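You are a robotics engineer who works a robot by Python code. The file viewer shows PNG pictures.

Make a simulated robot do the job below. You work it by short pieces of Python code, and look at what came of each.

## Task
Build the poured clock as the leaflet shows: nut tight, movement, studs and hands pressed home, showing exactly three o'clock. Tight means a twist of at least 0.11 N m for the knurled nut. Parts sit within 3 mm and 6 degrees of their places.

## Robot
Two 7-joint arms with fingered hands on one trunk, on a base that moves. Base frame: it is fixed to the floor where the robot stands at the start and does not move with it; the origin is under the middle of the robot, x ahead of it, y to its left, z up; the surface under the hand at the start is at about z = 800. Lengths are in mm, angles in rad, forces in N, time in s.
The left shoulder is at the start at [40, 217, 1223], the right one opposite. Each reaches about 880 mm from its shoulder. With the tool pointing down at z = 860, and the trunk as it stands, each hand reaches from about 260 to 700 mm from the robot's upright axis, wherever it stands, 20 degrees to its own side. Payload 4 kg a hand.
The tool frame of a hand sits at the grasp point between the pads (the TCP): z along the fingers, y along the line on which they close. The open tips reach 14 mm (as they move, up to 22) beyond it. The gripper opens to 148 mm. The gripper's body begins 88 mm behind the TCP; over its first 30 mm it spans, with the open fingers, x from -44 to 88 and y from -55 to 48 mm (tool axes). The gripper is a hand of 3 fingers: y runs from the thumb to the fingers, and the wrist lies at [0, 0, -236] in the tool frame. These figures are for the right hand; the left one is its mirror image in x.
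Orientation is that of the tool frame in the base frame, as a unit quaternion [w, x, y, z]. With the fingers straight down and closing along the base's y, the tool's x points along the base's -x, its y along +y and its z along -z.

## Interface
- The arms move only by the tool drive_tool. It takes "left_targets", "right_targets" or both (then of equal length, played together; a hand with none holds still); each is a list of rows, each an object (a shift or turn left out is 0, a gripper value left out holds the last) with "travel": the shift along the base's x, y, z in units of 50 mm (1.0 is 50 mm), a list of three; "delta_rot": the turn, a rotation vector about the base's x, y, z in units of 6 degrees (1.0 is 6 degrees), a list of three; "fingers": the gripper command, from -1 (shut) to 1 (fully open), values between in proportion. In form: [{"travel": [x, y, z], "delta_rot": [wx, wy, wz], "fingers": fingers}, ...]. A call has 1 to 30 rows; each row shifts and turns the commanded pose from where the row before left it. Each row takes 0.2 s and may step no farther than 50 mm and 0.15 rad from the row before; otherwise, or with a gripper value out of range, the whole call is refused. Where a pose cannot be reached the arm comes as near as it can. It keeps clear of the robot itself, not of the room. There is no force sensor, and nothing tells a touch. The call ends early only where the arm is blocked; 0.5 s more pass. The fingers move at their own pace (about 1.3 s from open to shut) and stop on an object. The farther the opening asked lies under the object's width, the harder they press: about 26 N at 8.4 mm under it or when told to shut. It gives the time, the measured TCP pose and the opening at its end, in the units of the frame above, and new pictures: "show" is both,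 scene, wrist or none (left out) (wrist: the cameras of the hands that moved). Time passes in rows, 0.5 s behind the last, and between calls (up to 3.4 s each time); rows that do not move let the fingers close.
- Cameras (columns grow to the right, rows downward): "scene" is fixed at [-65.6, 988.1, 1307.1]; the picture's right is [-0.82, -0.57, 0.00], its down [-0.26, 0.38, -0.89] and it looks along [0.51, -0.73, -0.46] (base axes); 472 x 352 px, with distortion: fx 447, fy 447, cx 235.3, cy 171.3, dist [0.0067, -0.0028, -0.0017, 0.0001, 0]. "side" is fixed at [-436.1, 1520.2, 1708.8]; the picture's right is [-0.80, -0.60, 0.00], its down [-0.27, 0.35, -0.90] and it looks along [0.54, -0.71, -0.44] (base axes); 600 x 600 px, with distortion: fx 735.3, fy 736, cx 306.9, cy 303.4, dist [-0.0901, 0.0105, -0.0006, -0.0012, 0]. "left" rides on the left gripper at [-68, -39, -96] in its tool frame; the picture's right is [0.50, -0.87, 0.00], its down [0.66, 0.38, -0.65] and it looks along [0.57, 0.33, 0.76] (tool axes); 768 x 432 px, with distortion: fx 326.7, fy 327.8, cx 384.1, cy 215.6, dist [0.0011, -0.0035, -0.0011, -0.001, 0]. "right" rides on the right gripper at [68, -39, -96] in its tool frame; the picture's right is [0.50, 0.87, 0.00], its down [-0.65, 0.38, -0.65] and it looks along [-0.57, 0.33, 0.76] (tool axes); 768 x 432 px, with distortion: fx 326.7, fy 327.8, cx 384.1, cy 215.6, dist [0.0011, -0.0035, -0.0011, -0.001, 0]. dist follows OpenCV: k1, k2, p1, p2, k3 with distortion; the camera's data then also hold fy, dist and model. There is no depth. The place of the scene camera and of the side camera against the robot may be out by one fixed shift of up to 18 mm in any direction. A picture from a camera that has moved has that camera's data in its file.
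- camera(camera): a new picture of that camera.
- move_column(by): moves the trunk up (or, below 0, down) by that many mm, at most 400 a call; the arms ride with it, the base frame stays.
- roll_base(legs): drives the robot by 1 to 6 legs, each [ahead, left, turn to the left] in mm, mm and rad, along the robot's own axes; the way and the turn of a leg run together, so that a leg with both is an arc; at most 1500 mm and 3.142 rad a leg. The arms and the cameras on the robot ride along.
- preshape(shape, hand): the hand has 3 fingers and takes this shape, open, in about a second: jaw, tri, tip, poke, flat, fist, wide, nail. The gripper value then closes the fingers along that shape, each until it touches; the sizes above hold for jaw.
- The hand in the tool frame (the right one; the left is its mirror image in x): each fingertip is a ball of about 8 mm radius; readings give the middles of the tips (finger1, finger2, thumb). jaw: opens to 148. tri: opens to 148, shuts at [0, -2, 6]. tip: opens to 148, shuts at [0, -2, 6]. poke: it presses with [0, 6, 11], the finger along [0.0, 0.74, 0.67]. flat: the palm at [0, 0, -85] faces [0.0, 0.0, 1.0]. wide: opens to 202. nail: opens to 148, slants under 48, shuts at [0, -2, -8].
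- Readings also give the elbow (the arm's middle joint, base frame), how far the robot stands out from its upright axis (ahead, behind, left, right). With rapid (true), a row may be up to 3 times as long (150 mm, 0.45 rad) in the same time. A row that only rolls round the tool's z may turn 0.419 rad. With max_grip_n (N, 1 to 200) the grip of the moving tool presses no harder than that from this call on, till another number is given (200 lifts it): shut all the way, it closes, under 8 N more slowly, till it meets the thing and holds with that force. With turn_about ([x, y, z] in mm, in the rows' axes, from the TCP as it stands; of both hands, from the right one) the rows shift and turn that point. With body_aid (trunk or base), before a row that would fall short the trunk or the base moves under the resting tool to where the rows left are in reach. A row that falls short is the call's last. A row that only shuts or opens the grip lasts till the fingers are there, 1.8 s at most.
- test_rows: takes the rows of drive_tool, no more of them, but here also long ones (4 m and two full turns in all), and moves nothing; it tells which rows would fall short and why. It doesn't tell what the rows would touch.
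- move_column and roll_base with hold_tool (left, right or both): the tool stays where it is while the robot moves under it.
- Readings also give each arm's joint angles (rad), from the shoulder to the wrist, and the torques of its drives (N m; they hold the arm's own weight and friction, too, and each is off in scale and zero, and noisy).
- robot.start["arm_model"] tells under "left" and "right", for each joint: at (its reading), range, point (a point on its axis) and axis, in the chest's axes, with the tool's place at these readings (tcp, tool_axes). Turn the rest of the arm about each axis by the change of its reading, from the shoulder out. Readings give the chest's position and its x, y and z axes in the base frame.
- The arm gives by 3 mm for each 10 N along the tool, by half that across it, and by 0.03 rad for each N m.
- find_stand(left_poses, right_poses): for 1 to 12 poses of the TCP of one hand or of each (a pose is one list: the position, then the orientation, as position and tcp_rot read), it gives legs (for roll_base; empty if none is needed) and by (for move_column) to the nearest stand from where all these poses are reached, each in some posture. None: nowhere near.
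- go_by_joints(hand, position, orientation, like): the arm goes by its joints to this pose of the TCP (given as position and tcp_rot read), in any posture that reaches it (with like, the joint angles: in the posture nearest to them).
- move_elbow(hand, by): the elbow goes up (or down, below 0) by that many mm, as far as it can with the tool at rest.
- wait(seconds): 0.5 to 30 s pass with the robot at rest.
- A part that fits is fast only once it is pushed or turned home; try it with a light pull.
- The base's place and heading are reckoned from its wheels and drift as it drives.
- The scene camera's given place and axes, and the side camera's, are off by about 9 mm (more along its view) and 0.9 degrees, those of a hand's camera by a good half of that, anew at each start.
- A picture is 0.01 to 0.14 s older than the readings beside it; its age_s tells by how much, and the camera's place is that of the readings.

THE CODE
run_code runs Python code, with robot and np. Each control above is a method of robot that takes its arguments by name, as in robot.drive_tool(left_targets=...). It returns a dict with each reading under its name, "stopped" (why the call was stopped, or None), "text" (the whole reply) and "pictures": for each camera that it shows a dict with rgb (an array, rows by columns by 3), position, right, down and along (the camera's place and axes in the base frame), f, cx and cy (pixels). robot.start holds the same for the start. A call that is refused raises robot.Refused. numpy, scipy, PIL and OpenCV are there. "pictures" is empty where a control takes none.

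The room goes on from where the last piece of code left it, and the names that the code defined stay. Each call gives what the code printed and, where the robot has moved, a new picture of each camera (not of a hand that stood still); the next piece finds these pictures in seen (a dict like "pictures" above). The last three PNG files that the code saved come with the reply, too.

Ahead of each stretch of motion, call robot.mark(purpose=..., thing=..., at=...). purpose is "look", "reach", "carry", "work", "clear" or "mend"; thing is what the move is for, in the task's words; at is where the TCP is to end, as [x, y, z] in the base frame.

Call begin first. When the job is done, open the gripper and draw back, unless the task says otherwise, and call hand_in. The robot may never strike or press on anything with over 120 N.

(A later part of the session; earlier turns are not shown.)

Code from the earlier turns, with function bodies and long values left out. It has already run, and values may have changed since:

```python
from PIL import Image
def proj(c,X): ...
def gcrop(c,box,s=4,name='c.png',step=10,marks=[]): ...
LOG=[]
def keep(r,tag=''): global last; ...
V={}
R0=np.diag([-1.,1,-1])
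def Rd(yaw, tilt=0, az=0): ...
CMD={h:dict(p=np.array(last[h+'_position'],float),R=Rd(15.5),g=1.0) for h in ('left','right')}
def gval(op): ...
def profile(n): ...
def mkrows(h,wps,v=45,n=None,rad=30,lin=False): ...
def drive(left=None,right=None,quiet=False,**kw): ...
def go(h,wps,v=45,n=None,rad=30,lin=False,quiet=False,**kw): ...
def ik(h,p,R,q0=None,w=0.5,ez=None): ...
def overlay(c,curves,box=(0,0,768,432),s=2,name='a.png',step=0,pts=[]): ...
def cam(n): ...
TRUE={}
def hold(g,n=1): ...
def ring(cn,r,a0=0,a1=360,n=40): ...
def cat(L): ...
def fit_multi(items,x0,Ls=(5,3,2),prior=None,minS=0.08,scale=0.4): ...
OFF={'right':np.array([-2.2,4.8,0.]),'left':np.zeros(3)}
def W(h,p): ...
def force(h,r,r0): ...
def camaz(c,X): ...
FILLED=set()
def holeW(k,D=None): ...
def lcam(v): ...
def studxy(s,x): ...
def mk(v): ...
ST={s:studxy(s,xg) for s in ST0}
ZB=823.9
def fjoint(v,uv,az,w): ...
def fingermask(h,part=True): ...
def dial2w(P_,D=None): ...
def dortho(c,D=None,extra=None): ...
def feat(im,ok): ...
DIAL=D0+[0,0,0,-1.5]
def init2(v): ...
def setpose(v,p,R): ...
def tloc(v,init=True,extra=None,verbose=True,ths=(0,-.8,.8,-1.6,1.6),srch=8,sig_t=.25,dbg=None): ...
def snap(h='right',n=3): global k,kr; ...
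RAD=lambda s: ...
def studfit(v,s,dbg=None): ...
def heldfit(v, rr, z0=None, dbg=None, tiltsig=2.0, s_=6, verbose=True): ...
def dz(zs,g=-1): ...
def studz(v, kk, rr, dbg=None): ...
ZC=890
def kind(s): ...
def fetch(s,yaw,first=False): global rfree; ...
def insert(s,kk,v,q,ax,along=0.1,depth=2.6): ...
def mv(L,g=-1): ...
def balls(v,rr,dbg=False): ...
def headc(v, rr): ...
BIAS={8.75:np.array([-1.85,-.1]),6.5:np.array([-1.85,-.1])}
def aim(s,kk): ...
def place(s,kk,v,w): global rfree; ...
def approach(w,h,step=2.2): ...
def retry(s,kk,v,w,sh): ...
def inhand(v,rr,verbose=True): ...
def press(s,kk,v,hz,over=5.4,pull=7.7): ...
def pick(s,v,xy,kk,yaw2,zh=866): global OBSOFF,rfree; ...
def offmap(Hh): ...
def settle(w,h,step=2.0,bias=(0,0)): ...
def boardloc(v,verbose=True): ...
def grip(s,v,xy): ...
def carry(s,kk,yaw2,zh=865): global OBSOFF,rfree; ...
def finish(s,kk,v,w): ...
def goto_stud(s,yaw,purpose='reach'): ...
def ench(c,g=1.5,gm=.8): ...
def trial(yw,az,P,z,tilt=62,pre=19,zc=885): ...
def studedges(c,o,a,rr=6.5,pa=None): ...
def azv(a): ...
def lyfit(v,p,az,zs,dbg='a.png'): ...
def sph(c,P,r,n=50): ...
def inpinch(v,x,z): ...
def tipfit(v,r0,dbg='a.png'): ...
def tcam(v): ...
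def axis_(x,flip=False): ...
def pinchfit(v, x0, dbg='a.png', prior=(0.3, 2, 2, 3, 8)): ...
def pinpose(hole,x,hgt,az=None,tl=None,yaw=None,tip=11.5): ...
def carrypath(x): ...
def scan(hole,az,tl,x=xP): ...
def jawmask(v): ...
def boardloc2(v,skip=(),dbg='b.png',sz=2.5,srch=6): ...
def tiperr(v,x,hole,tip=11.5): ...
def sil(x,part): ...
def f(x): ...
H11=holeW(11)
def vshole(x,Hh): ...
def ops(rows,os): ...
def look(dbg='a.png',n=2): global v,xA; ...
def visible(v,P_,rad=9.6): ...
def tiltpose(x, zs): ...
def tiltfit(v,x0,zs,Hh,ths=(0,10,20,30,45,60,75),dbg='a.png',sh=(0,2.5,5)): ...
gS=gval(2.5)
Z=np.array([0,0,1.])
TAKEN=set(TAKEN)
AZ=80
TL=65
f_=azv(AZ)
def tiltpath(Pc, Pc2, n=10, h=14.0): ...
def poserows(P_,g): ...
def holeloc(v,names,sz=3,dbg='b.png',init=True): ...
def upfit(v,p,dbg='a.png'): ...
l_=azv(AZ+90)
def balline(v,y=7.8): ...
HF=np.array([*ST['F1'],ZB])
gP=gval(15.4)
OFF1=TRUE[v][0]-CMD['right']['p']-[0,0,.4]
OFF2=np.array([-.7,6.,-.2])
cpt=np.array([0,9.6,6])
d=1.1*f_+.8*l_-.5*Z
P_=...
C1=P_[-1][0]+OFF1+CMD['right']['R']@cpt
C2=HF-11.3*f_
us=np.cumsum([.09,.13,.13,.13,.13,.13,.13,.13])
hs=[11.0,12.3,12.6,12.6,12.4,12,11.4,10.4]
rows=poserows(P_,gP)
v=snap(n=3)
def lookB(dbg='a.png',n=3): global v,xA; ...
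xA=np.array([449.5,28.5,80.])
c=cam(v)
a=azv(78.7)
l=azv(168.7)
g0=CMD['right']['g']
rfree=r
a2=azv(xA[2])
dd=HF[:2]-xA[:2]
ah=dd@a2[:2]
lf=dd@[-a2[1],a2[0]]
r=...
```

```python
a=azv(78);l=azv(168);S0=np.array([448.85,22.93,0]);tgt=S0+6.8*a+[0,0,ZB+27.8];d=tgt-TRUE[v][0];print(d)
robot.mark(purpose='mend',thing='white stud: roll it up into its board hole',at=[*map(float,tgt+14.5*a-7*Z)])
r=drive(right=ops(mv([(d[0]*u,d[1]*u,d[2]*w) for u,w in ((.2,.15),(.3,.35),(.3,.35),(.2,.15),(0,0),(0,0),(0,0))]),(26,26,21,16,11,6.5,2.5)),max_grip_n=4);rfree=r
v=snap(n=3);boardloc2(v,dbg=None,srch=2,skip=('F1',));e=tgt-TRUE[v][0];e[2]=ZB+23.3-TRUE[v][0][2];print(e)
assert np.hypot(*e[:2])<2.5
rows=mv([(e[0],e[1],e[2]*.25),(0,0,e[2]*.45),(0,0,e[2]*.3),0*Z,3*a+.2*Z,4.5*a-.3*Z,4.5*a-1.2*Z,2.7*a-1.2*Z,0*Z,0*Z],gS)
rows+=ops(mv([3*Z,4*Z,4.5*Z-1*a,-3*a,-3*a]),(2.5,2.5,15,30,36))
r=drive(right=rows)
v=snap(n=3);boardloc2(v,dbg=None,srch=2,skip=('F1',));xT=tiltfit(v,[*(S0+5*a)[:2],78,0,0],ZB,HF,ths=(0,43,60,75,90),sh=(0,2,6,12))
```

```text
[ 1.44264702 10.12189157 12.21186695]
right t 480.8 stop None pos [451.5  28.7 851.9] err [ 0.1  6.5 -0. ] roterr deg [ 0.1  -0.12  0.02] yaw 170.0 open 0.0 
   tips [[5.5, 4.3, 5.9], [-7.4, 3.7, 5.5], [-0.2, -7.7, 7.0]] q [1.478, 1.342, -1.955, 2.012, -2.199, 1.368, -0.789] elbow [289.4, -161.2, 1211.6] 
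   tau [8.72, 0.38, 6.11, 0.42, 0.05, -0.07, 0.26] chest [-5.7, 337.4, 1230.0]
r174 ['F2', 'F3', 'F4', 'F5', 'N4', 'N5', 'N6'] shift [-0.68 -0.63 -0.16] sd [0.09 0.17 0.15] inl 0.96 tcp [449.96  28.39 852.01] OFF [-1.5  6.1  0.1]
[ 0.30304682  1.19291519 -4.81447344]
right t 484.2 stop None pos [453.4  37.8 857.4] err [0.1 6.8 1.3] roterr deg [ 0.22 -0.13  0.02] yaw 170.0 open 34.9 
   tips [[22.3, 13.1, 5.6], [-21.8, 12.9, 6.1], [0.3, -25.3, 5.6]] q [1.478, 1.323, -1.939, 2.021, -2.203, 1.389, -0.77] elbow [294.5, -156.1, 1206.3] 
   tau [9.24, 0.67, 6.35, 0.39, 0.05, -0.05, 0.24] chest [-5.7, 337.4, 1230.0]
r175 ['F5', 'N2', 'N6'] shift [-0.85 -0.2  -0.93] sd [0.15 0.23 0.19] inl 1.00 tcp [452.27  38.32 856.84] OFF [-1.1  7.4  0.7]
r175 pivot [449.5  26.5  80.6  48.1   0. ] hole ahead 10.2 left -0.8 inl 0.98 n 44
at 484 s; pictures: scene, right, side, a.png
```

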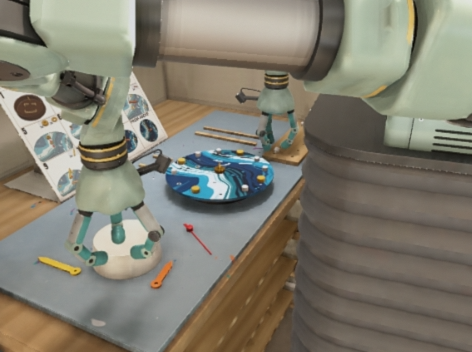

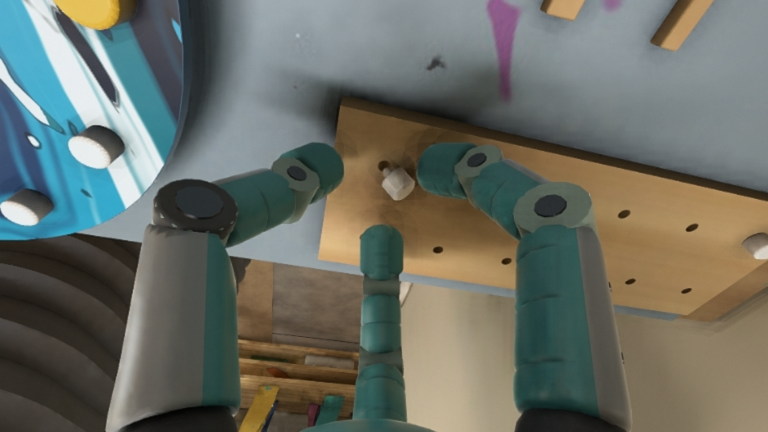

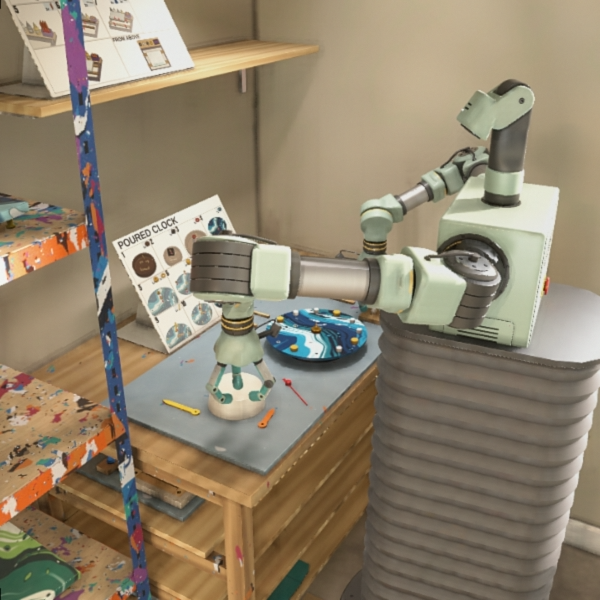

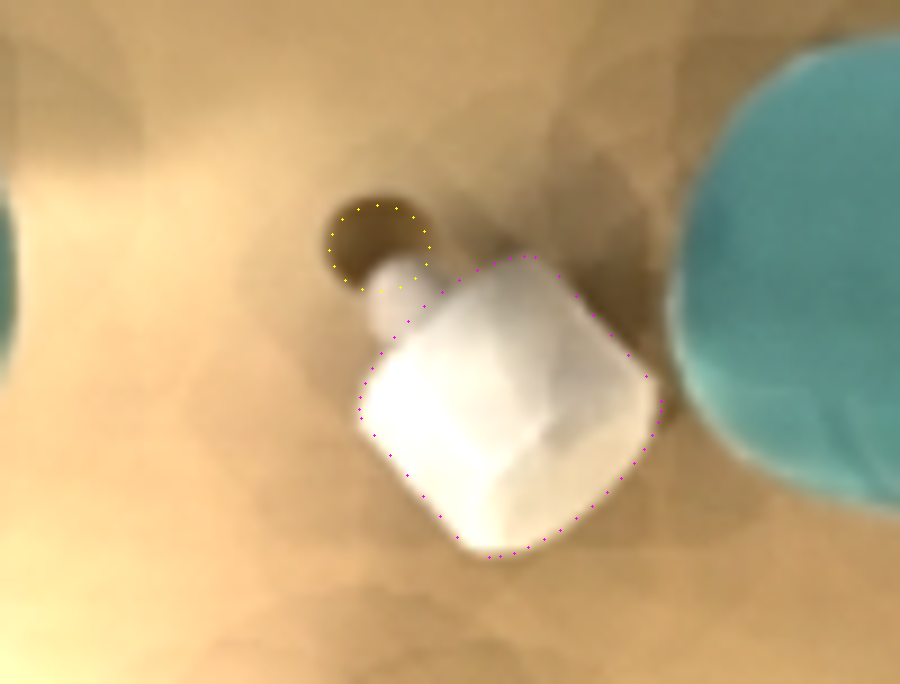

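```python
a=azv(77.5);l=azv(167.5);OFF['right']=np.array([-1.2,6.8,.2])
st=HF-33*a+[0,0,15.9];robot.mark(purpose='mend',thing='white stud: push it upright into its board hole',at=[*map(float,HF-20.5*a+16*Z)])
P1=CMD['right']['p'].copy();R1=CMD['right']['R'];P_=[]
for u in profile(8): P_.append((P1*(1-u)+W('right',[st[0],st[1],858])*u,Rd(170-62.5*u)))
for u in (.25,.6,.88,1): P_.append((W('right',[st[0],st[1],858+(st[2]-858)*u]),Rd(107.5)))
rows=ops(poserows(P_,gS),(35,30,25,20,15,10,6,2.5))
rows+=mv([2*a,3*a,3*a,2.5*a,2*a],gS)
rows+=ops(mv([-2*a+1*Z,8*Z,8*Z+3*a,2*Z+7*a,8*a,4*a]),(2.5,2.5,2.5,15,28,34))
r=drive(right=rows)
v=snap(n=3);boardloc2(v,dbg=None,srch=3,skip=('F1',));xT=tiltfit(v,[449.5,26.5,80,0,0],ZB,HF,ths=(0,45,60,75,90),sh=(0,2,3.7,8))
```

```text
Traceback (most recent call last):
  File "code212", line 9, in <module>
    r=drive(right=rows)
  File "code11", line 63, in drive
    r=keep(robot.drive_tool(**a,**kw),'drive')
           ~~~~~~~~~~~~~~~~^^^^^^^^^^
Refused: row 3 steps farther than a row can; nothing moved
at 484 s; pictures: scene, side
```

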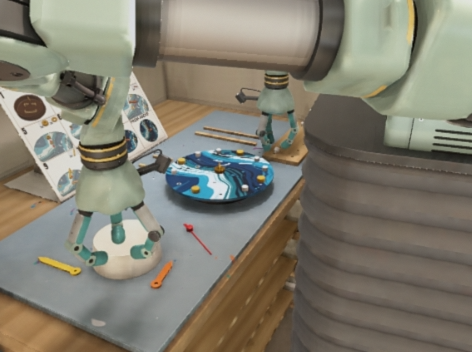

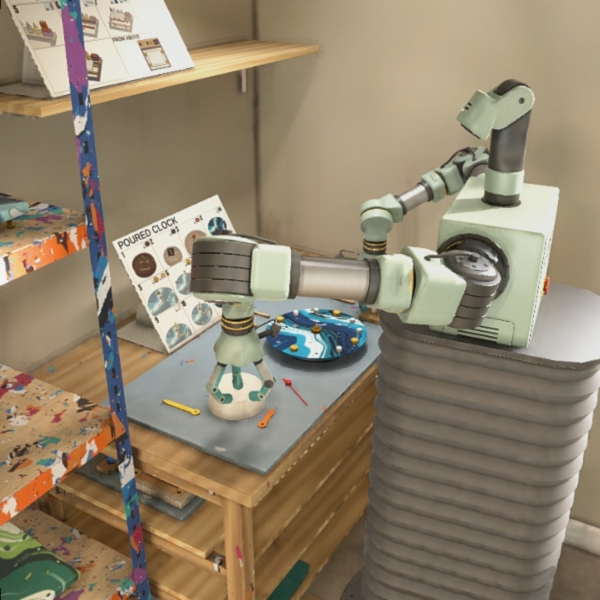

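```python
P_=[]
for u in profile(10): P_.append((P1*(1-u)+W('right',[st[0],st[1],859])*u,Rd(170-62.5*u)))
for u in (.25,.6,.88,1): P_.append((W('right',[st[0],st[1],859+(st[2]-859)*u]),Rd(107.5)))
rows=ops(poserows(P_,gS),(35,35,31,27,23,19,15,10,6,2.5))
rows+=mv([2*a,3*a,3*a,2.5*a,2*a],gS)
rows+=ops(mv([-2*a+1*Z,8*Z,8*Z+3*a,2*Z+7*a,8*a,4*a]),(2.5,2.5,2.5,15,28,34))
r=drive(right=rows)
v=snap(n=3);boardloc2(v,dbg=None,srch=3,skip=('F1',));xT=tiltfit(v,[449.5,26.5,80,0,0],ZB,HF,ths=(0,45,60,75,90),sh=(0,2,3.7,8))
```

```text
right t 489.8 stop None pos [452.7  35.3 859.7] err [-0.3  6.1  1.1] roterr deg [-0.02  0.16 -0.09] yaw 107.4 open 33.2 
   tips [[21.1, 12.6, 5.8], [-21.0, 12.1, 6.1], [-0.1, -25.1, 5.7]] q [1.375, 1.335, -1.817, 2.018, -2.224, 1.428, 0.291] elbow [288.9, -156.9, 1201.3] 
   tau [9.25, 1.56, 6.37, 0.33, 0.1, -0.06, 0.24] chest [-5.8, 337.1, 1233.0]
r176 ['F2', 'N2', 'N3'] shift [-0.8   0.22 -0.85] sd [0.11 0.04 0.18] inl 1.00 tcp [451.22  36.05 858.69] OFF [-1.8  6.9  0.1]
r176 pivot [449.7  31.1  80.5  91.4  -1.6] hole ahead 5.7 left -1.3 inl 0.86 n 44
at 490 s; pictures: scene, right, side, a.png
```

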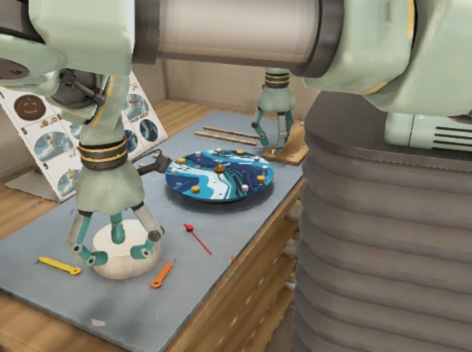

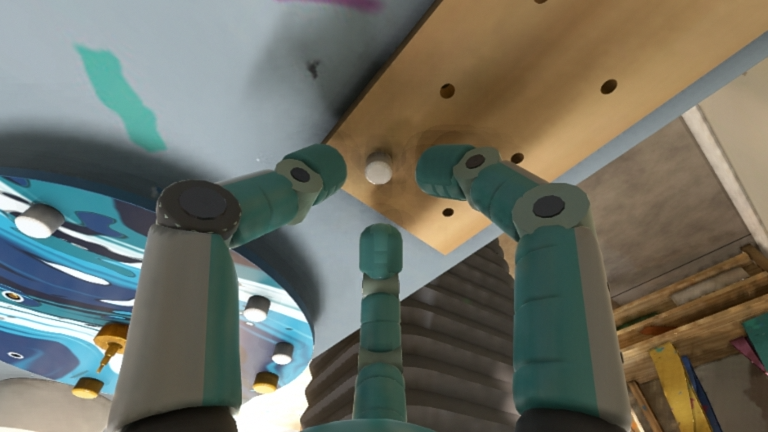

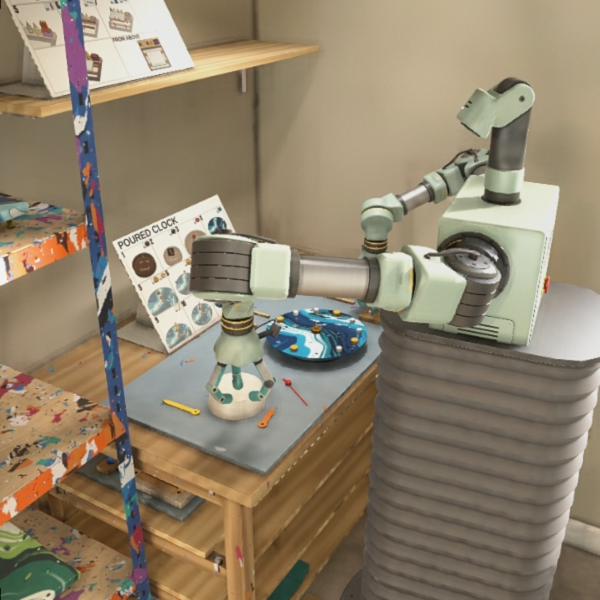

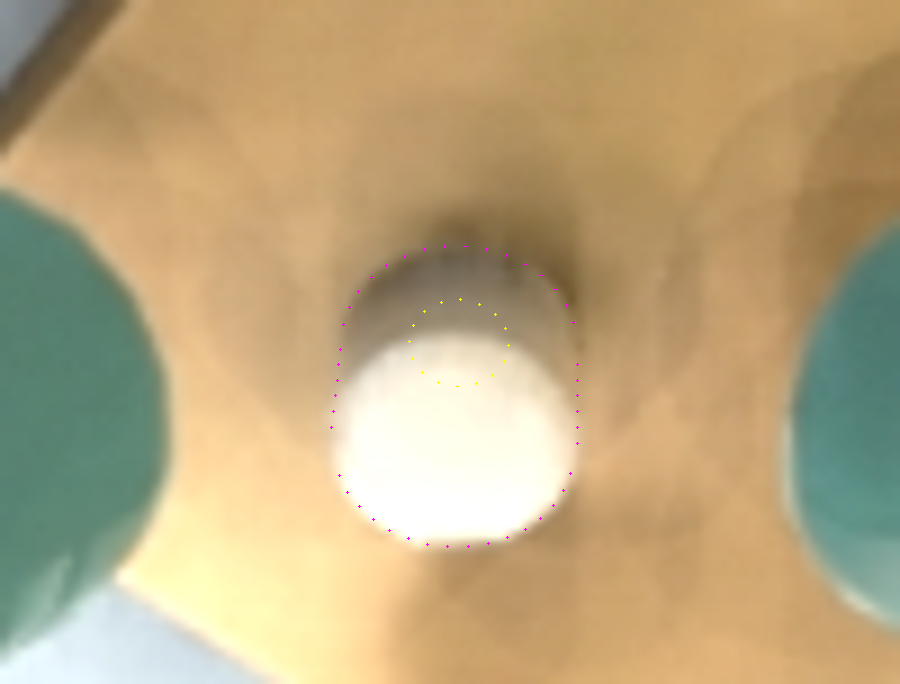

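```python
TAKEN.discard('F1');print(TAKEN,RAD('F1'),RAD('F6'),kind('F1'))
s='F1';kk=10;GZ=1.2;ZW=1.3;OFF['right']=np.array([-1.6,6.7,.2])
robot.mark(purpose='reach',thing='white stud',at=[*map(float,ST[s]),ZB+GZ])
r=keep(robot.preshape(shape='nail',hand='right'));CMD['right']['g']=1
rows,_=mkrows('right',[(W('right',[*ST[s],842]),Rd(96))],45,9)
r=drive(right=ops(rows,(120,95,72,52,40,32,25.5,25.5,25.5)),max_grip_n=8);rfree=r
v=snap(n=4);boardloc(v);xy,im=studfit(v,s,'a.png');print('tcp-stud',(TRUE[v][0]-[*xy,ZB]).round(2),'OFF',(TRUE[v][0]-CMD['right']['p']).round(1))
print([ (round(r_['t']),r_['right_opening'],r_['right_position'][2]) for t_,r_ in LOG if 240<r_['t']<360 and r_['right_position'][2]<830])
```

```text
{'N3', 'F4', 'F5', 'N1', 'N4', 'F2', 'F3', 'N6', 'N5', 'N2'} 6.5 6.5 white stud
right t 493.3 stop None pos [452.8  35.3 842.8] err [-0.7  5.5  1. ] roterr deg [ 0.23  0.26 -0.25] yaw 95.8 open 27.8 
   tips [[18.0, 9.6, -8.3], [-18.1, 10.0, -9.5], [0.1, -22.1, -7.7]] q [1.314, 1.319, -1.798, 1.99, -2.229, 1.384, 0.508] elbow [293.6, -157.3, 1192.7] 
   tau [9.17, 2.97, 6.18, 0.6, 0.04, -0.03, 0.23] chest [-5.8, 337.1, 1233.0]
r177 ['F1', 'F2', 'N3'] shift [-0.28  1.11 -0.56] sd [0.06 0.04 0.09] inl 0.95 tcp [452.16  36.75 842.04]
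F1 at [451.72  36.62   6.47] vs grid [-0.2   0.16] inl 0.90 n 42 med 0.22
tcp-stud [ 0.44  0.13 18.14] OFF [-1.4  7.   0.2]
[(246, 27.6, 825.9), (248, 10.3, 826.2), (263, 25.1, 826.4), (264, 10.5, 826.3), (279, 24.8, 825.3), (280, 10.3, 825.2), (291, 24.7, 826.2), (293, 10.8, 825.7), (308, 25.2, 825.4), (310, 10.0, 825.8), (326, 25.5, 826.4), (328, 11.2, 825.0), (344, 24.4, 826.8), (345, 9.6, 826.0), (355, 24.7, 826.9), (357, 9.9, 825.6)]
at 493 s; pictures: scene, right, side, a.png
```

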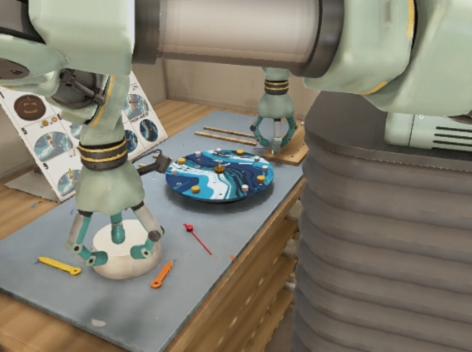

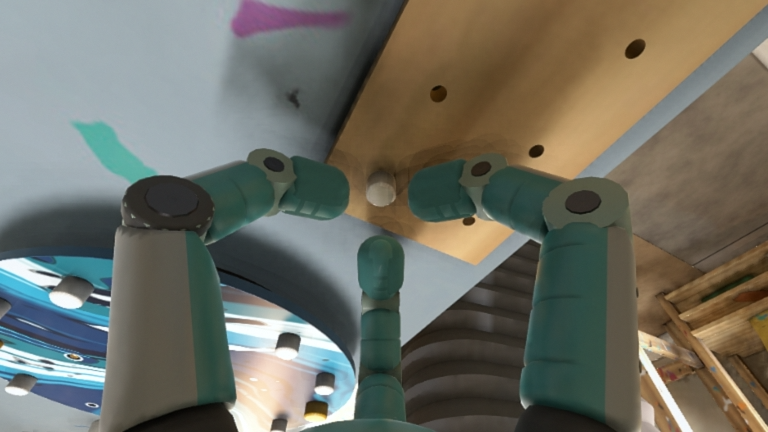

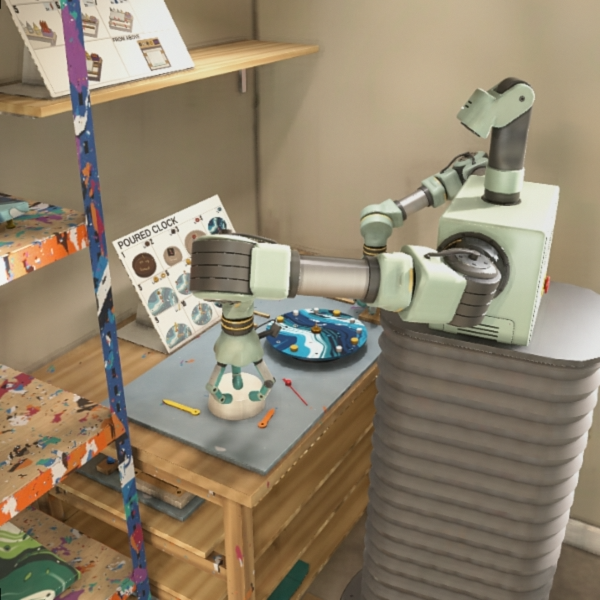

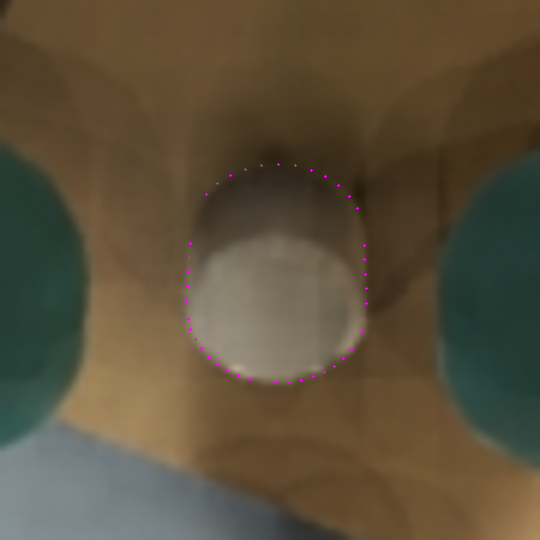

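```python
GH=gval(8.5)
def dz(zs,g=None): return [dict(travel=[0,0,z/50],delta_rot=[0,0,0],fingers=GH if g is None else g) for z in zs]
def mv(L,g=None): return [dict(travel=[a/50 for a in d],delta_rot=[0,0,0],fingers=GH if g is None else g) for d in L]
def grip2(s,v,xy):
    global rfree
    g0=CMD['right']['g'];d=np.r_[xy,ZB+GZ]-TRUE[v][0]
    r=drive(right=mv([(d[0]*u,d[1]*u,d[2]*w) for u,w in ((.5,.2),(.5,.35),(0,.3),(0,.15))],g0),quiet=True)
    v=snap(n=2);boardloc(v);e=np.r_[xy,ZB+GZ]-TRUE[v][0];print('left to go',e.round(2));e=np.where(np.abs(e)>.4,e,0)
    r=drive(right=ops(mv([e*.6,e*.4,0*Z,0*Z,0*Z]),(22,18,14,8.5,8.5)),max_grip_n=7)
    v=snap(n=1);boardloc(v,False);print('tcp over board %.2f'%(TRUE[v][0][2]-ZB));inhand(v,6.5)
    robot.mark(purpose='carry',thing='white stud',at=[*map(float,holeW(kk)[:2]),850.0])
    r=drive(right=dz([3,5,6]));rfree=r
    v=snap(n=1);return inhand(v,6.5)
def carry2(kk,yaw,off):
    global rfree,OBSOFF
    Hh=holeW(kk);p0=CMD['right']['p'];OFF['right']=np.array(off,float)
    wps=[([p0[0],p0[1],ZC-2],None,GH),(W('right',[*Hh[:2],ZC-2]),Rd(yaw),GH),(W('right',[*Hh[:2],DIAL[2]+10.5]),None,GH)]
    r=go('right',wps,v=36,rad=20);rfree=r
    v,w=aim(s,kk);OBSOFF=[(TRUE[v][0]-CMD['right']['p'])[:2]];return v,w
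q_=grip2(s,v,xy)
if last['right_opening']>8.5 and -2.6<q_[2]<.3:
    v,w=carry2(kk,96,(-.6,7,.3))
```

```text
r178 ['F1', 'F2', 'N1', 'N3'] shift [-0.86 -0.26 -0.83] sd [0.06 0.04 0.08] inl 0.88 tcp [451.88  36.54 825.  ]
left to go [-0.17  0.08  0.1 ]
right t 496.6 stop None pos [452.4  36.3 825.8] err [-0.7  6.7  0.9] roterr deg [ 0.23  0.26 -0.25] yaw 95.8 open 13.0 
   tips [[9.9, 5.3, -10.0], [-9.8, 6.7, -10.0], [0.4, -13.3, -8.7]] q [1.274, 1.3, -1.805, 1.962, -2.236, 1.335, 0.529] elbow [296.3, -151.1, 1191.5] 
   tau [9.08, 2.99, 6.1, 0.44, 0.01, -0.1, 0.25] chest [-5.8, 337.2, 1233.0]
tcp over board 1.38
r179 along [-0.36  0.15  0.65] side [0.53 1.22 0.53] -> 0.15 0.64 foot -2.21 head -2.39 inl 0.95 r 12.95 [  7.4   6.4 -12. ]
right t 497.7 stop None pos [452.9  37.5 839.6] err [-0.2  7.9  0.7] roterr deg [ 0.23  0.26 -0.25] yaw 95.8 open 11.7 
   tips [[9.9, 5.3, -10.0], [-9.8, 6.7, -10.0], [0.4, -13.3, -8.7]] q [1.302, 1.314, -1.792, 1.984, -2.232, 1.379, 0.511] elbow [292.1, -158.5, 1193.4] 
   tau [9.54, 3.17, 6.38, 0.78, 0.11, 0.03, 0.2] chest [-5.8, 337.1, 1233.0]
r180 along [-0.19  0.15  0.74] side [0.17 1.22 0.17] -> 0.19 0.34 foot -2.31 head -2.53 inl 0.76 r 12.78 [  7.4   6.8 -11.7]
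right t 501.1 stop None pos [524.1 339.1 860.9] err [0.5 7.7 2.5] roterr deg [ 0.23  0.26 -0.25] yaw 95.8 open 11.2 
   tips [[9.9, 5.5, -9.3], [-9.8, 6.7, -10.0], [0.4, -13.3, -8.7]] q [1.368, 0.527, -1.676, 1.616, -2.248, 1.646, 0.789] elbow [444.6, 81.8, 1149.8] 
   tau [18.13, 0.24, 6.97, 0.58, 0.01, -0.07, 0.21] chest [-5.0, 340.4, 1224.6]
r181 along [-0.22  0.19  1.42] side [0.44 1.15 0.44] -> 0.33 0.56 foot -3.29 head -3.67 inl 0.86 r 12.76 [  7.7   6.7 -11.7]
r181 open 11.2 tcp-hole [ 1.07  2.37 12.11] foot-hole [1.71 2.44 8.82] OFF [0.5 9.4 1.9] F [0. 0. 0.]
at 501 s; pictures: scene, right, side, b.png
```

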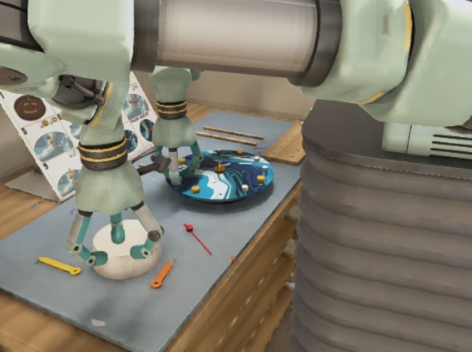

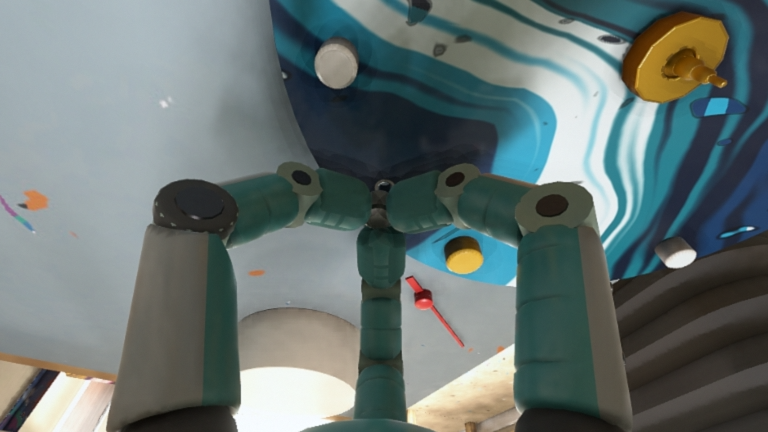

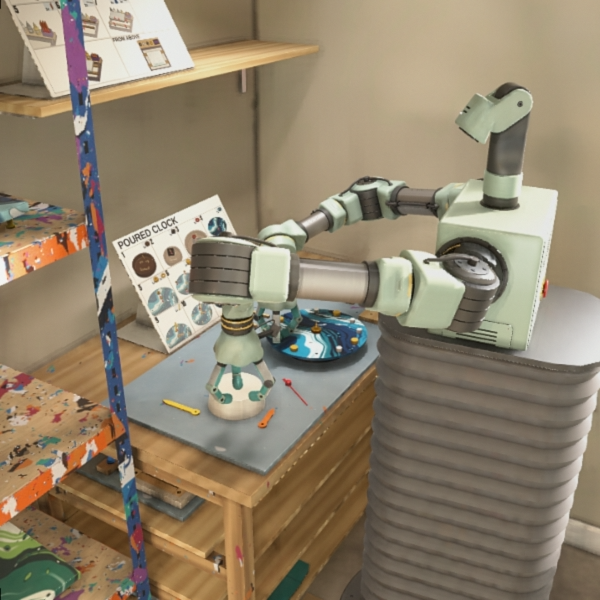

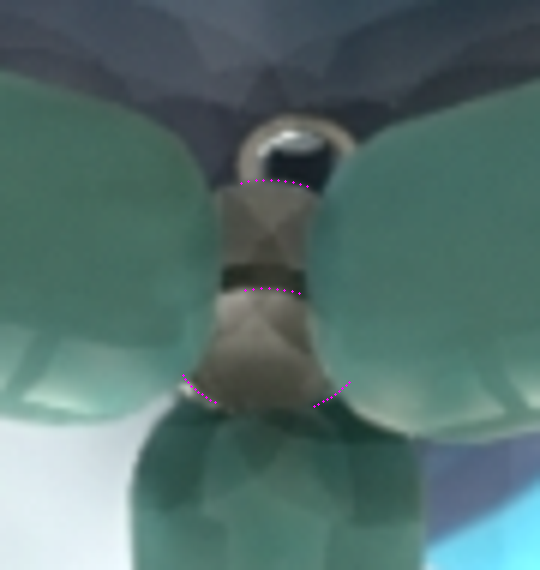

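```python
def aim2(kk):
    v=snap(n=1);tloc(v,verbose=False);Hh=holeW(kk);b,t,al=balls(v,6.5);c=lcam(v);az=np.radians(camaz(c,np.zeros(3)))
    al_=.5*(b[0]+BIAS[6.5][0])+.5*t[0];sd=.67*(b[1]+BIAS[6.5][1])+.33*t[1];e=np.array([np.cos(az),np.sin(az),0]);n=np.array([-e[1],e[0],0])
    A=np.degrees(az);rr=6.5;PT=cat([ring((0,0,0),rr,A-22,A+22,10),ring((0,0,9.9),rr-1.25,A-22,A+22,8),ring((0,0,9.2),rr-.1,A+130,A+155,6),ring((0,0,9.2),rr-.1,A-155,A-130,6)]);best=None
    for d in (0,-1.5,-3,-4.5,-6):
        x,i=fit_multi([(c,lambda x:(PT[0]+e*al_+n*sd+[0,0,x[0]],PT[1]))],[d],Ls=(2,1.5,1.2),prior=[3],minS=.03);sc_=i['inl']*i['n']-5*i['med']
        if best is None or sc_>best[0]: best=(sc_,x,i)
    q=e*al_+n*sd+[0,0,best[1][0]];p,R=TRUE[v];w=p+R@R0.T@q-Hh
    overlay(ench(c,2),[best[2]['cur'][0][0]],(335,160,425,255),6,'b.png')
    print(v,'open',last['right_opening'],'in hand',q.round(2),'tcp-hole',(p-Hh).round(2),'foot-hole',w.round(2),'OFF',(p-CMD['right']['p']).round(1),'F',force('right',last,rfree));return v,w
d=np.array([-1.5,-2.55,-2.3])
r=drive(right=mv([d*[.55,.55,.2],d*[.45,.45,.4],d*[0,0,.4]]),quiet=True);v,w=aim2(10)
if last['right_opening']>6 and np.hypot(*w[:2])<2.2:
    robot.mark(purpose='work',thing='white stud',at=[*map(float,holeW(kk)[:2]),852.0])
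    D=1.8-w[2];r=drive(right=mv([(-w[0]*.55,-w[1]*.55,0),(-w[0]*.35,-w[1]*.35,D*.15),(0,0,D*.4),(0,0,D*.45)]),quiet=True);v,w=aim2(10)
```

```text
r182 open 11.2 in hand [ 0.53 -0.47 -3.9 ] tcp-hole [-0.56 -1.56  9.52] foot-hole [-0.15 -0.95  5.62] OFF [0.3 8.  1.6] F [ 0.1  0.5 -1.6]
r183 open 11.3 in hand [ 0.57 -0.49 -3.98] tcp-hole [-0.65 -0.28  5.74] foot-hole [-0.23  0.36  1.76] OFF [0.1 8.4 1.7] F [ 0.2 -0.2 -1.4]
at 503 s; pictures: scene, right, side, b.png
```

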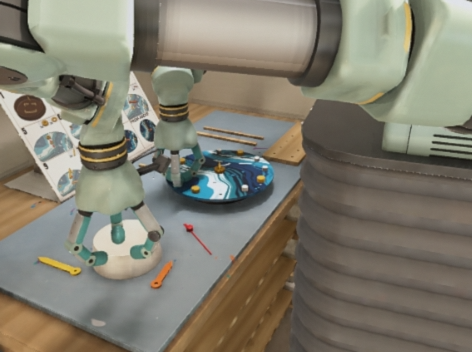

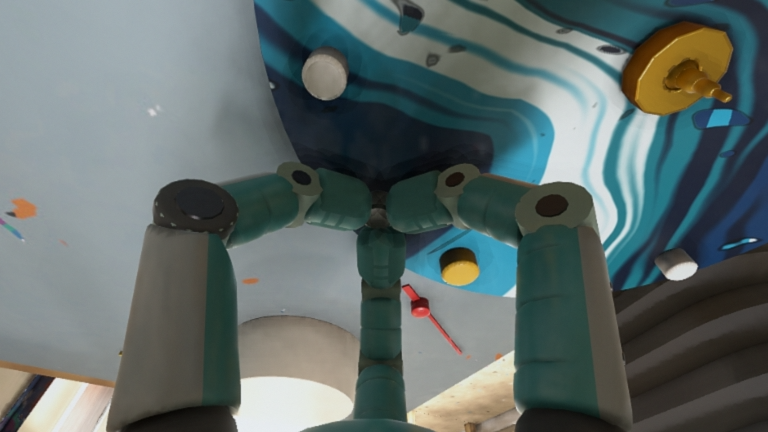

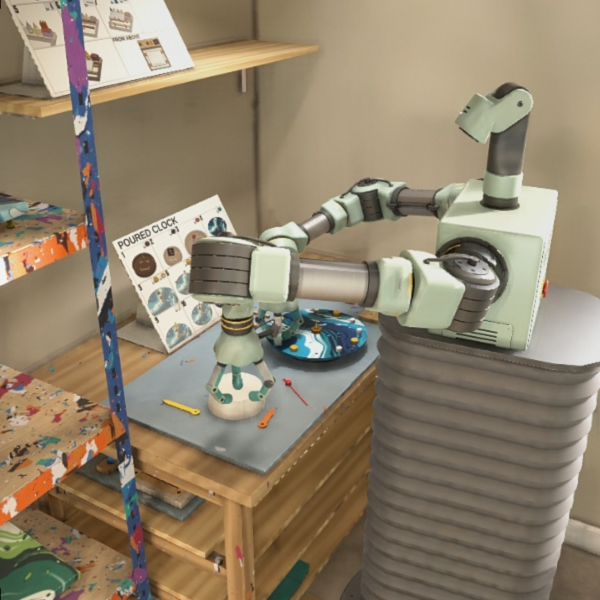

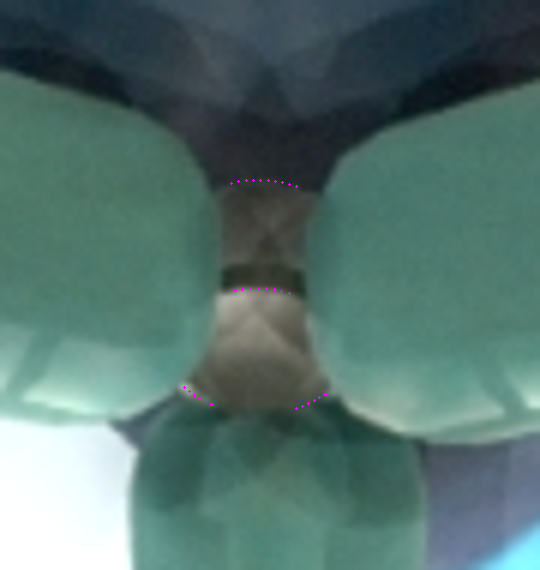

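```python
def press2(kk,hz,over=5.6,pull=8.3):
    robot.mark(purpose='work',thing='white stud: press home, light pull',at=[*map(float,holeW(kk)[:2]),851.0])
    D=hz+over;r=drive(right=dz([-D*u for u in (.25,.3,.27,.18)]),quiet=True);F1=force('right',r,rfree)
    if F1[2]>-6.5:
        r=drive(right=dz([-1,-1]),quiet=True);print('F',F1);F1=force('right',r,rfree);pull+=1.2
    v=snap(n=1);tloc(v,verbose=False);h1=studz(v,kk,6.5);print('pressed F',F1,'tcp',(TRUE[v][0]-holeW(kk)).round(2),'open',r['right_opening'])
    r=drive(right=dz([pull*u for u in (.3,.4,.3)]),quiet=True);F2=force('right',r,rfree)
    v=snap(n=1);tloc(v,verbose=False);h2=studz(v,kk,6.5);print('pull F',F2,'tcp',(TRUE[v][0]-holeW(kk)).round(2),'open',r['right_opening'],'tilt',np.degrees(TRUE[v][1][:2,2]).round(2))
    gcrop(ench(V[v],2),(335,160,425,255),6,'b.png',0);return h1,h2,F2
rfree=last;press2(10,w[2])
```

```text
r184 head over dial 0.17 side 0.14 inl 0.87
pressed F [ 1.3  0.6 -7.3] tcp [-0.35  0.21  1.56] open 11.8
r185 head over dial -0.18 side -0.29 inl 0.74
pull F [ 0.7 -0.2  2. ] tcp [-0.22 -0.28  4.72] open 10.9 tilt [-0.26  0.3 ]
at 506 s; pictures: scene, side, b.png
```

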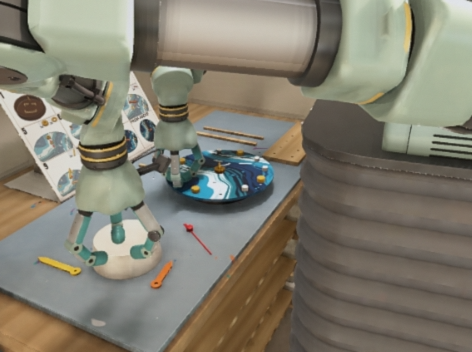

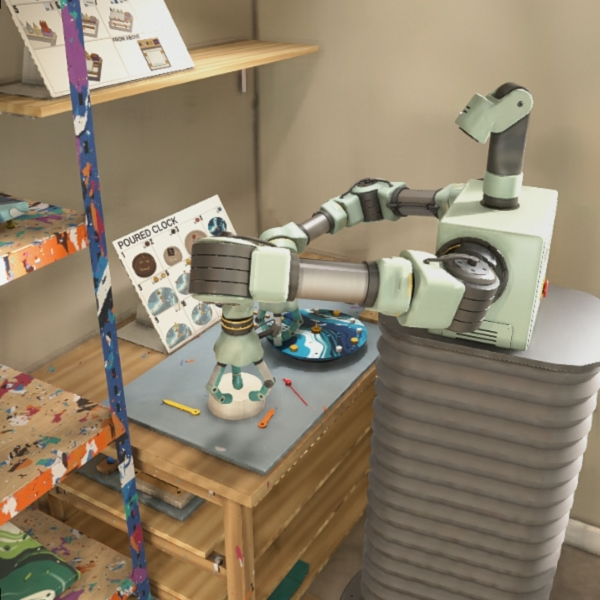

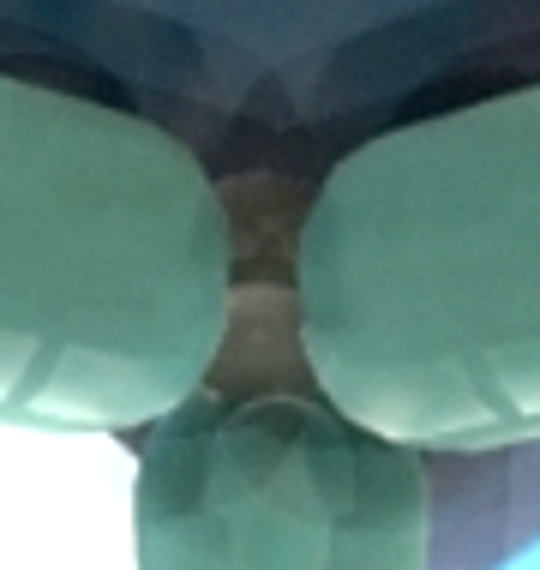

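```python
FILLED.add(10);g0=gval(25.5);OFF['right']=np.array([0.,8.,1.2])
robot.mark(purpose='clear',thing='white stud at 10',at=[*map(float,holeW(10)[:2]),866.0])
drive(right=hold(g0,1),quiet=True)
robot.mark(purpose='reach',thing='white stud at 11',at=[*map(float,H11[:2]),849.5])
p0=CMD['right']['p'];wps=[([p0[0],p0[1],867],None,g0),(W('right',[*H11[:2],867]),Rd(80),g0),(W('right',[*H11[:2],860]),None,g0)]
r=go('right',wps,v=26,rad=6);v=snap(n=2);tloc(v);studz(v,11,6.5);d=H11+1.4*Z-TRUE[v][0];print(d)
assert np.hypot(*d[:2])<4
r=drive(right=ops(mv([(d[0]*u,d[1]*u,d[2]*w) for u,w in ((.6,.15),(.4,.35),(0,.35),(0,.15),(0,0),(0,0),(0,0))]),(25.5,25.5,25.5,20,14,8.5,8.5)),max_grip_n=8);rfree=r
press2(11,0.,over=5.4,pull=8.5)
```

```text
right t 508.6 stop None pos [565.6 302.2 859.5] err [0.1 5.7 0.7] roterr deg [ 0.26  0.22 -0.07] yaw 79.9 open 25.1 
   tips [[18.3, 11.0, -7.6], [-18.1, 10.6, -8.5], [0.2, -19.6, -7.9]] q [1.356, 0.578, -1.634, 1.491, -2.232, 1.653, 0.881] elbow [440.8, 64.0, 1149.6] 
   tau [17.66, 0.53, 7.11, 0.42, -0.06, -0.16, 0.29] chest [-5.7, 339.7, 1224.5]
r186 blocks 83 ncc 0.98 rms 0.30 tcp [565.44 303.71 859.8 ] corr [ 0.21  0.3   0.13  0.    0.02 -0.53] sd [0.11 0.07 0.17] yaw 79.45 tilt [-0.28  0.25]
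r186 head over dial 0.25 side 0.19 inl 0.97
[  0.06476165   0.82043118 -10.17181537]
right t 511.2 stop None pos [566.4 303.8 848.8] err [0.8 6.5 0.2] roterr deg [ 0.26  0.22 -0.07] yaw 79.9 open 11.8 
   tips [[10.2, 6.1, -9.2], [-10.2, 5.9, -10.4], [-0.7, -12.6, -10.1]] q [1.337, 0.567, -1.635, 1.47, -2.238, 1.634, 0.883] elbow [441.1, 66.2, 1145.1] 
   tau [19.11, 0.06, 7.12, -0.23, -0.18, -0.28, 0.22] chest [-5.9, 339.5, 1224.5]
r187 head over dial 0.14 side 0.20 inl 0.97
pressed F [ 2.   0.7 -8.4] tcp [ 0.56  0.93 -0.16] open 12.7
r188 head over dial 5.09 side 0.29 inl 0.74
pull F [-0.4 -0.8  1.3] tcp [0.19 0.56 4.59] open 11.5 tilt [-0.21  0.24]
at 513 s; pictures: scene, right, side, b.png
```

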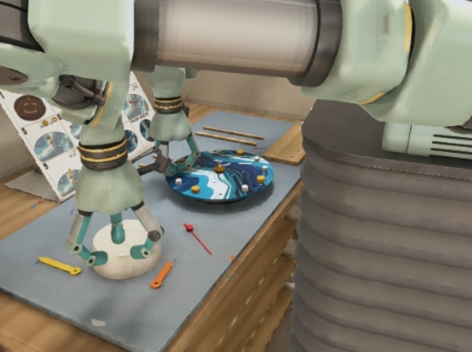

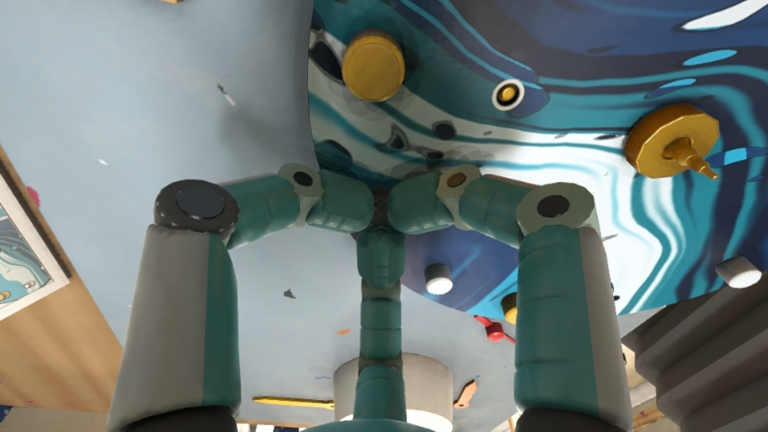

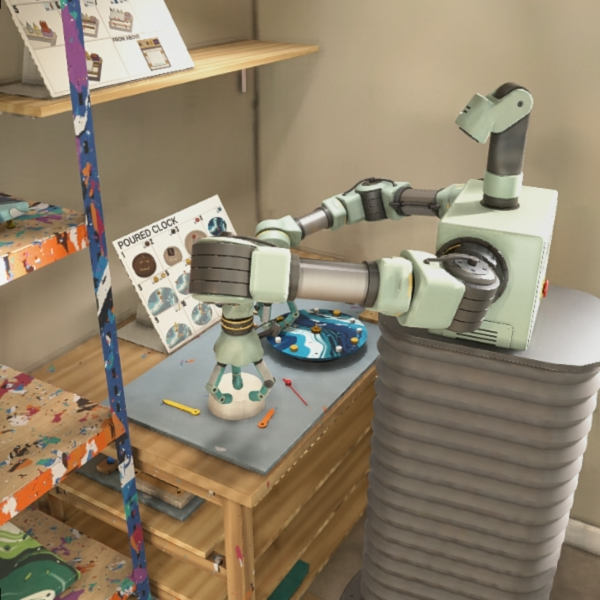

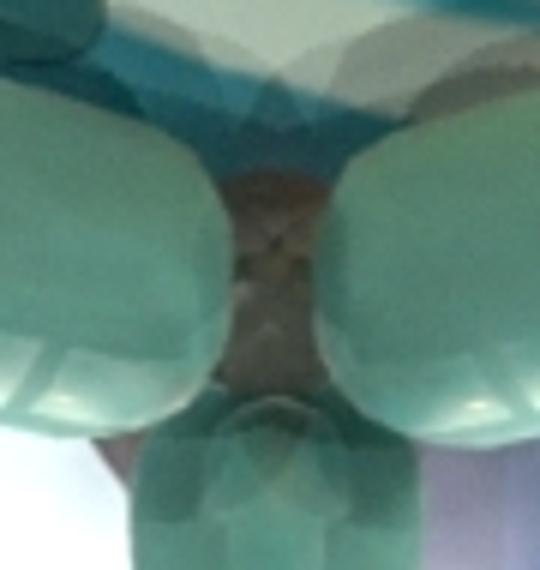

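```python
v=snap(n=6);tloc(v);c=cam(v);az=camaz(c,H11)
cur=[np.vstack([proj(c,ring(H11+h*Z,6.5,az-60,az+60,24)[0]),proj(c,ring(H11+(h+9.9)*Z,5.3,0,360,40)[0])]) for h in (0,4.6)]
c2=dict(c);c2['rgb']=np.clip((c['f32']-15)*3.2,0,255).astype(np.uint8)
A_=overlay(c2,cur,(350,175,410,245),9,None);B_=gcrop(c2,(350,175,410,245),9,None,0);Image.fromarray(np.hstack([A_,B_])).save('a.png')
```

```text
r189 blocks 75 ncc 0.99 rms 0.29 tcp [565.71 305.08 852.83] corr [-0.4   1.16  0.07 -0.02 -0.02 -0.39] sd [0.12 0.07 0.18] yaw 79.56 tilt [-0.21  0.24]
at 513 s; pictures: a.png
```

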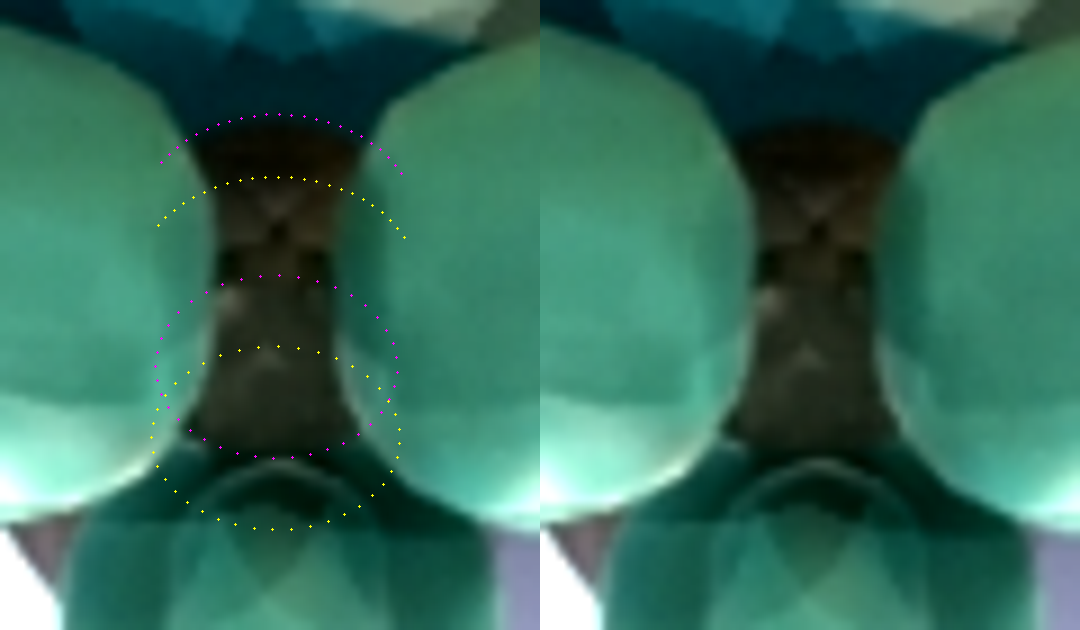

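```python
g0=gval(25.5);s='F6';kk=8;GZ=0.8;ZW=1.8
robot.mark(purpose='clear',thing='white stud at 11',at=[*map(float,H11[:2]),890.0])
drive(right=hold(g0,1),quiet=True);OFF['right']=np.array([-1.,6.,.3])
robot.mark(purpose='reach',thing='white stud',at=[*map(float,ST[s]),ZB+GZ])
p0=CMD['right']['p'];wps=[([p0[0],p0[1],ZC],None,g0),(W('right',[*ST[s],ZC-12]),Rd(156),g0),(W('right',[*ST[s],843]),None,g0)]
rows,poses=mkrows('right',wps,46,None,22);q=np.array(last['right_joint angles'])
for p,R,g in poses: q,e,el=ik('right',p,R,q)
print(q.round(2),el.round(),'wall %.0f'%(el[1]+313-.133*(el[0]-400)));assert robot.test_rows(right_targets=rows)['text'].startswith('every')
r=drive(right=rows);rfree=r
v=snap(n=4);boardloc(v);xy,im=studfit(v,s,'a.png');print('tcp-stud',(TRUE[v][0]-[*xy,ZB]).round(2),'OFF',(TRUE[v][0]-CMD['right']['p']).round(1))
```

```text
[ 1.39  1.51 -1.88  1.4  -1.86  1.29 -1.36] [ 232. -199. 1204.] wall 137
right t 518.5 stop None pos [ 480.2 -186.9  843. ] err [-1.5  5.2  0.3] roterr deg [ 0.11 -0.02 -0.35] yaw 155.7 open 24.6 
   tips [[17.9, 10.4, -8.0], [-17.8, 9.8, -8.7], [-0.3, -21.3, -8.2]] q [1.335, 1.522, -1.808, 1.428, -1.88, 1.299, -1.342] elbow [231.5, -191.3, 1202.5] 
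   tau [6.86, 3.98, 6.53, -0.77, -0.04, 0.0, 0.3] chest [-5.7, 335.9, 1224.0]
r190 ['F6', 'N4', 'N5'] shift [0.11 0.89 0.09] sd [0.19 0.06 0.24] inl 0.97 tcp [ 479.88 -185.66  843.13]
F6 at [ 480.66 -186.11    6.51] vs grid [-0.02 -0.06] inl 0.90 n 42 med 0.23
tcp-stud [-0.78  0.45 19.23] OFF [-1.8  6.4  0.4]
at 518 s; pictures: scene, right, side, a.png
```

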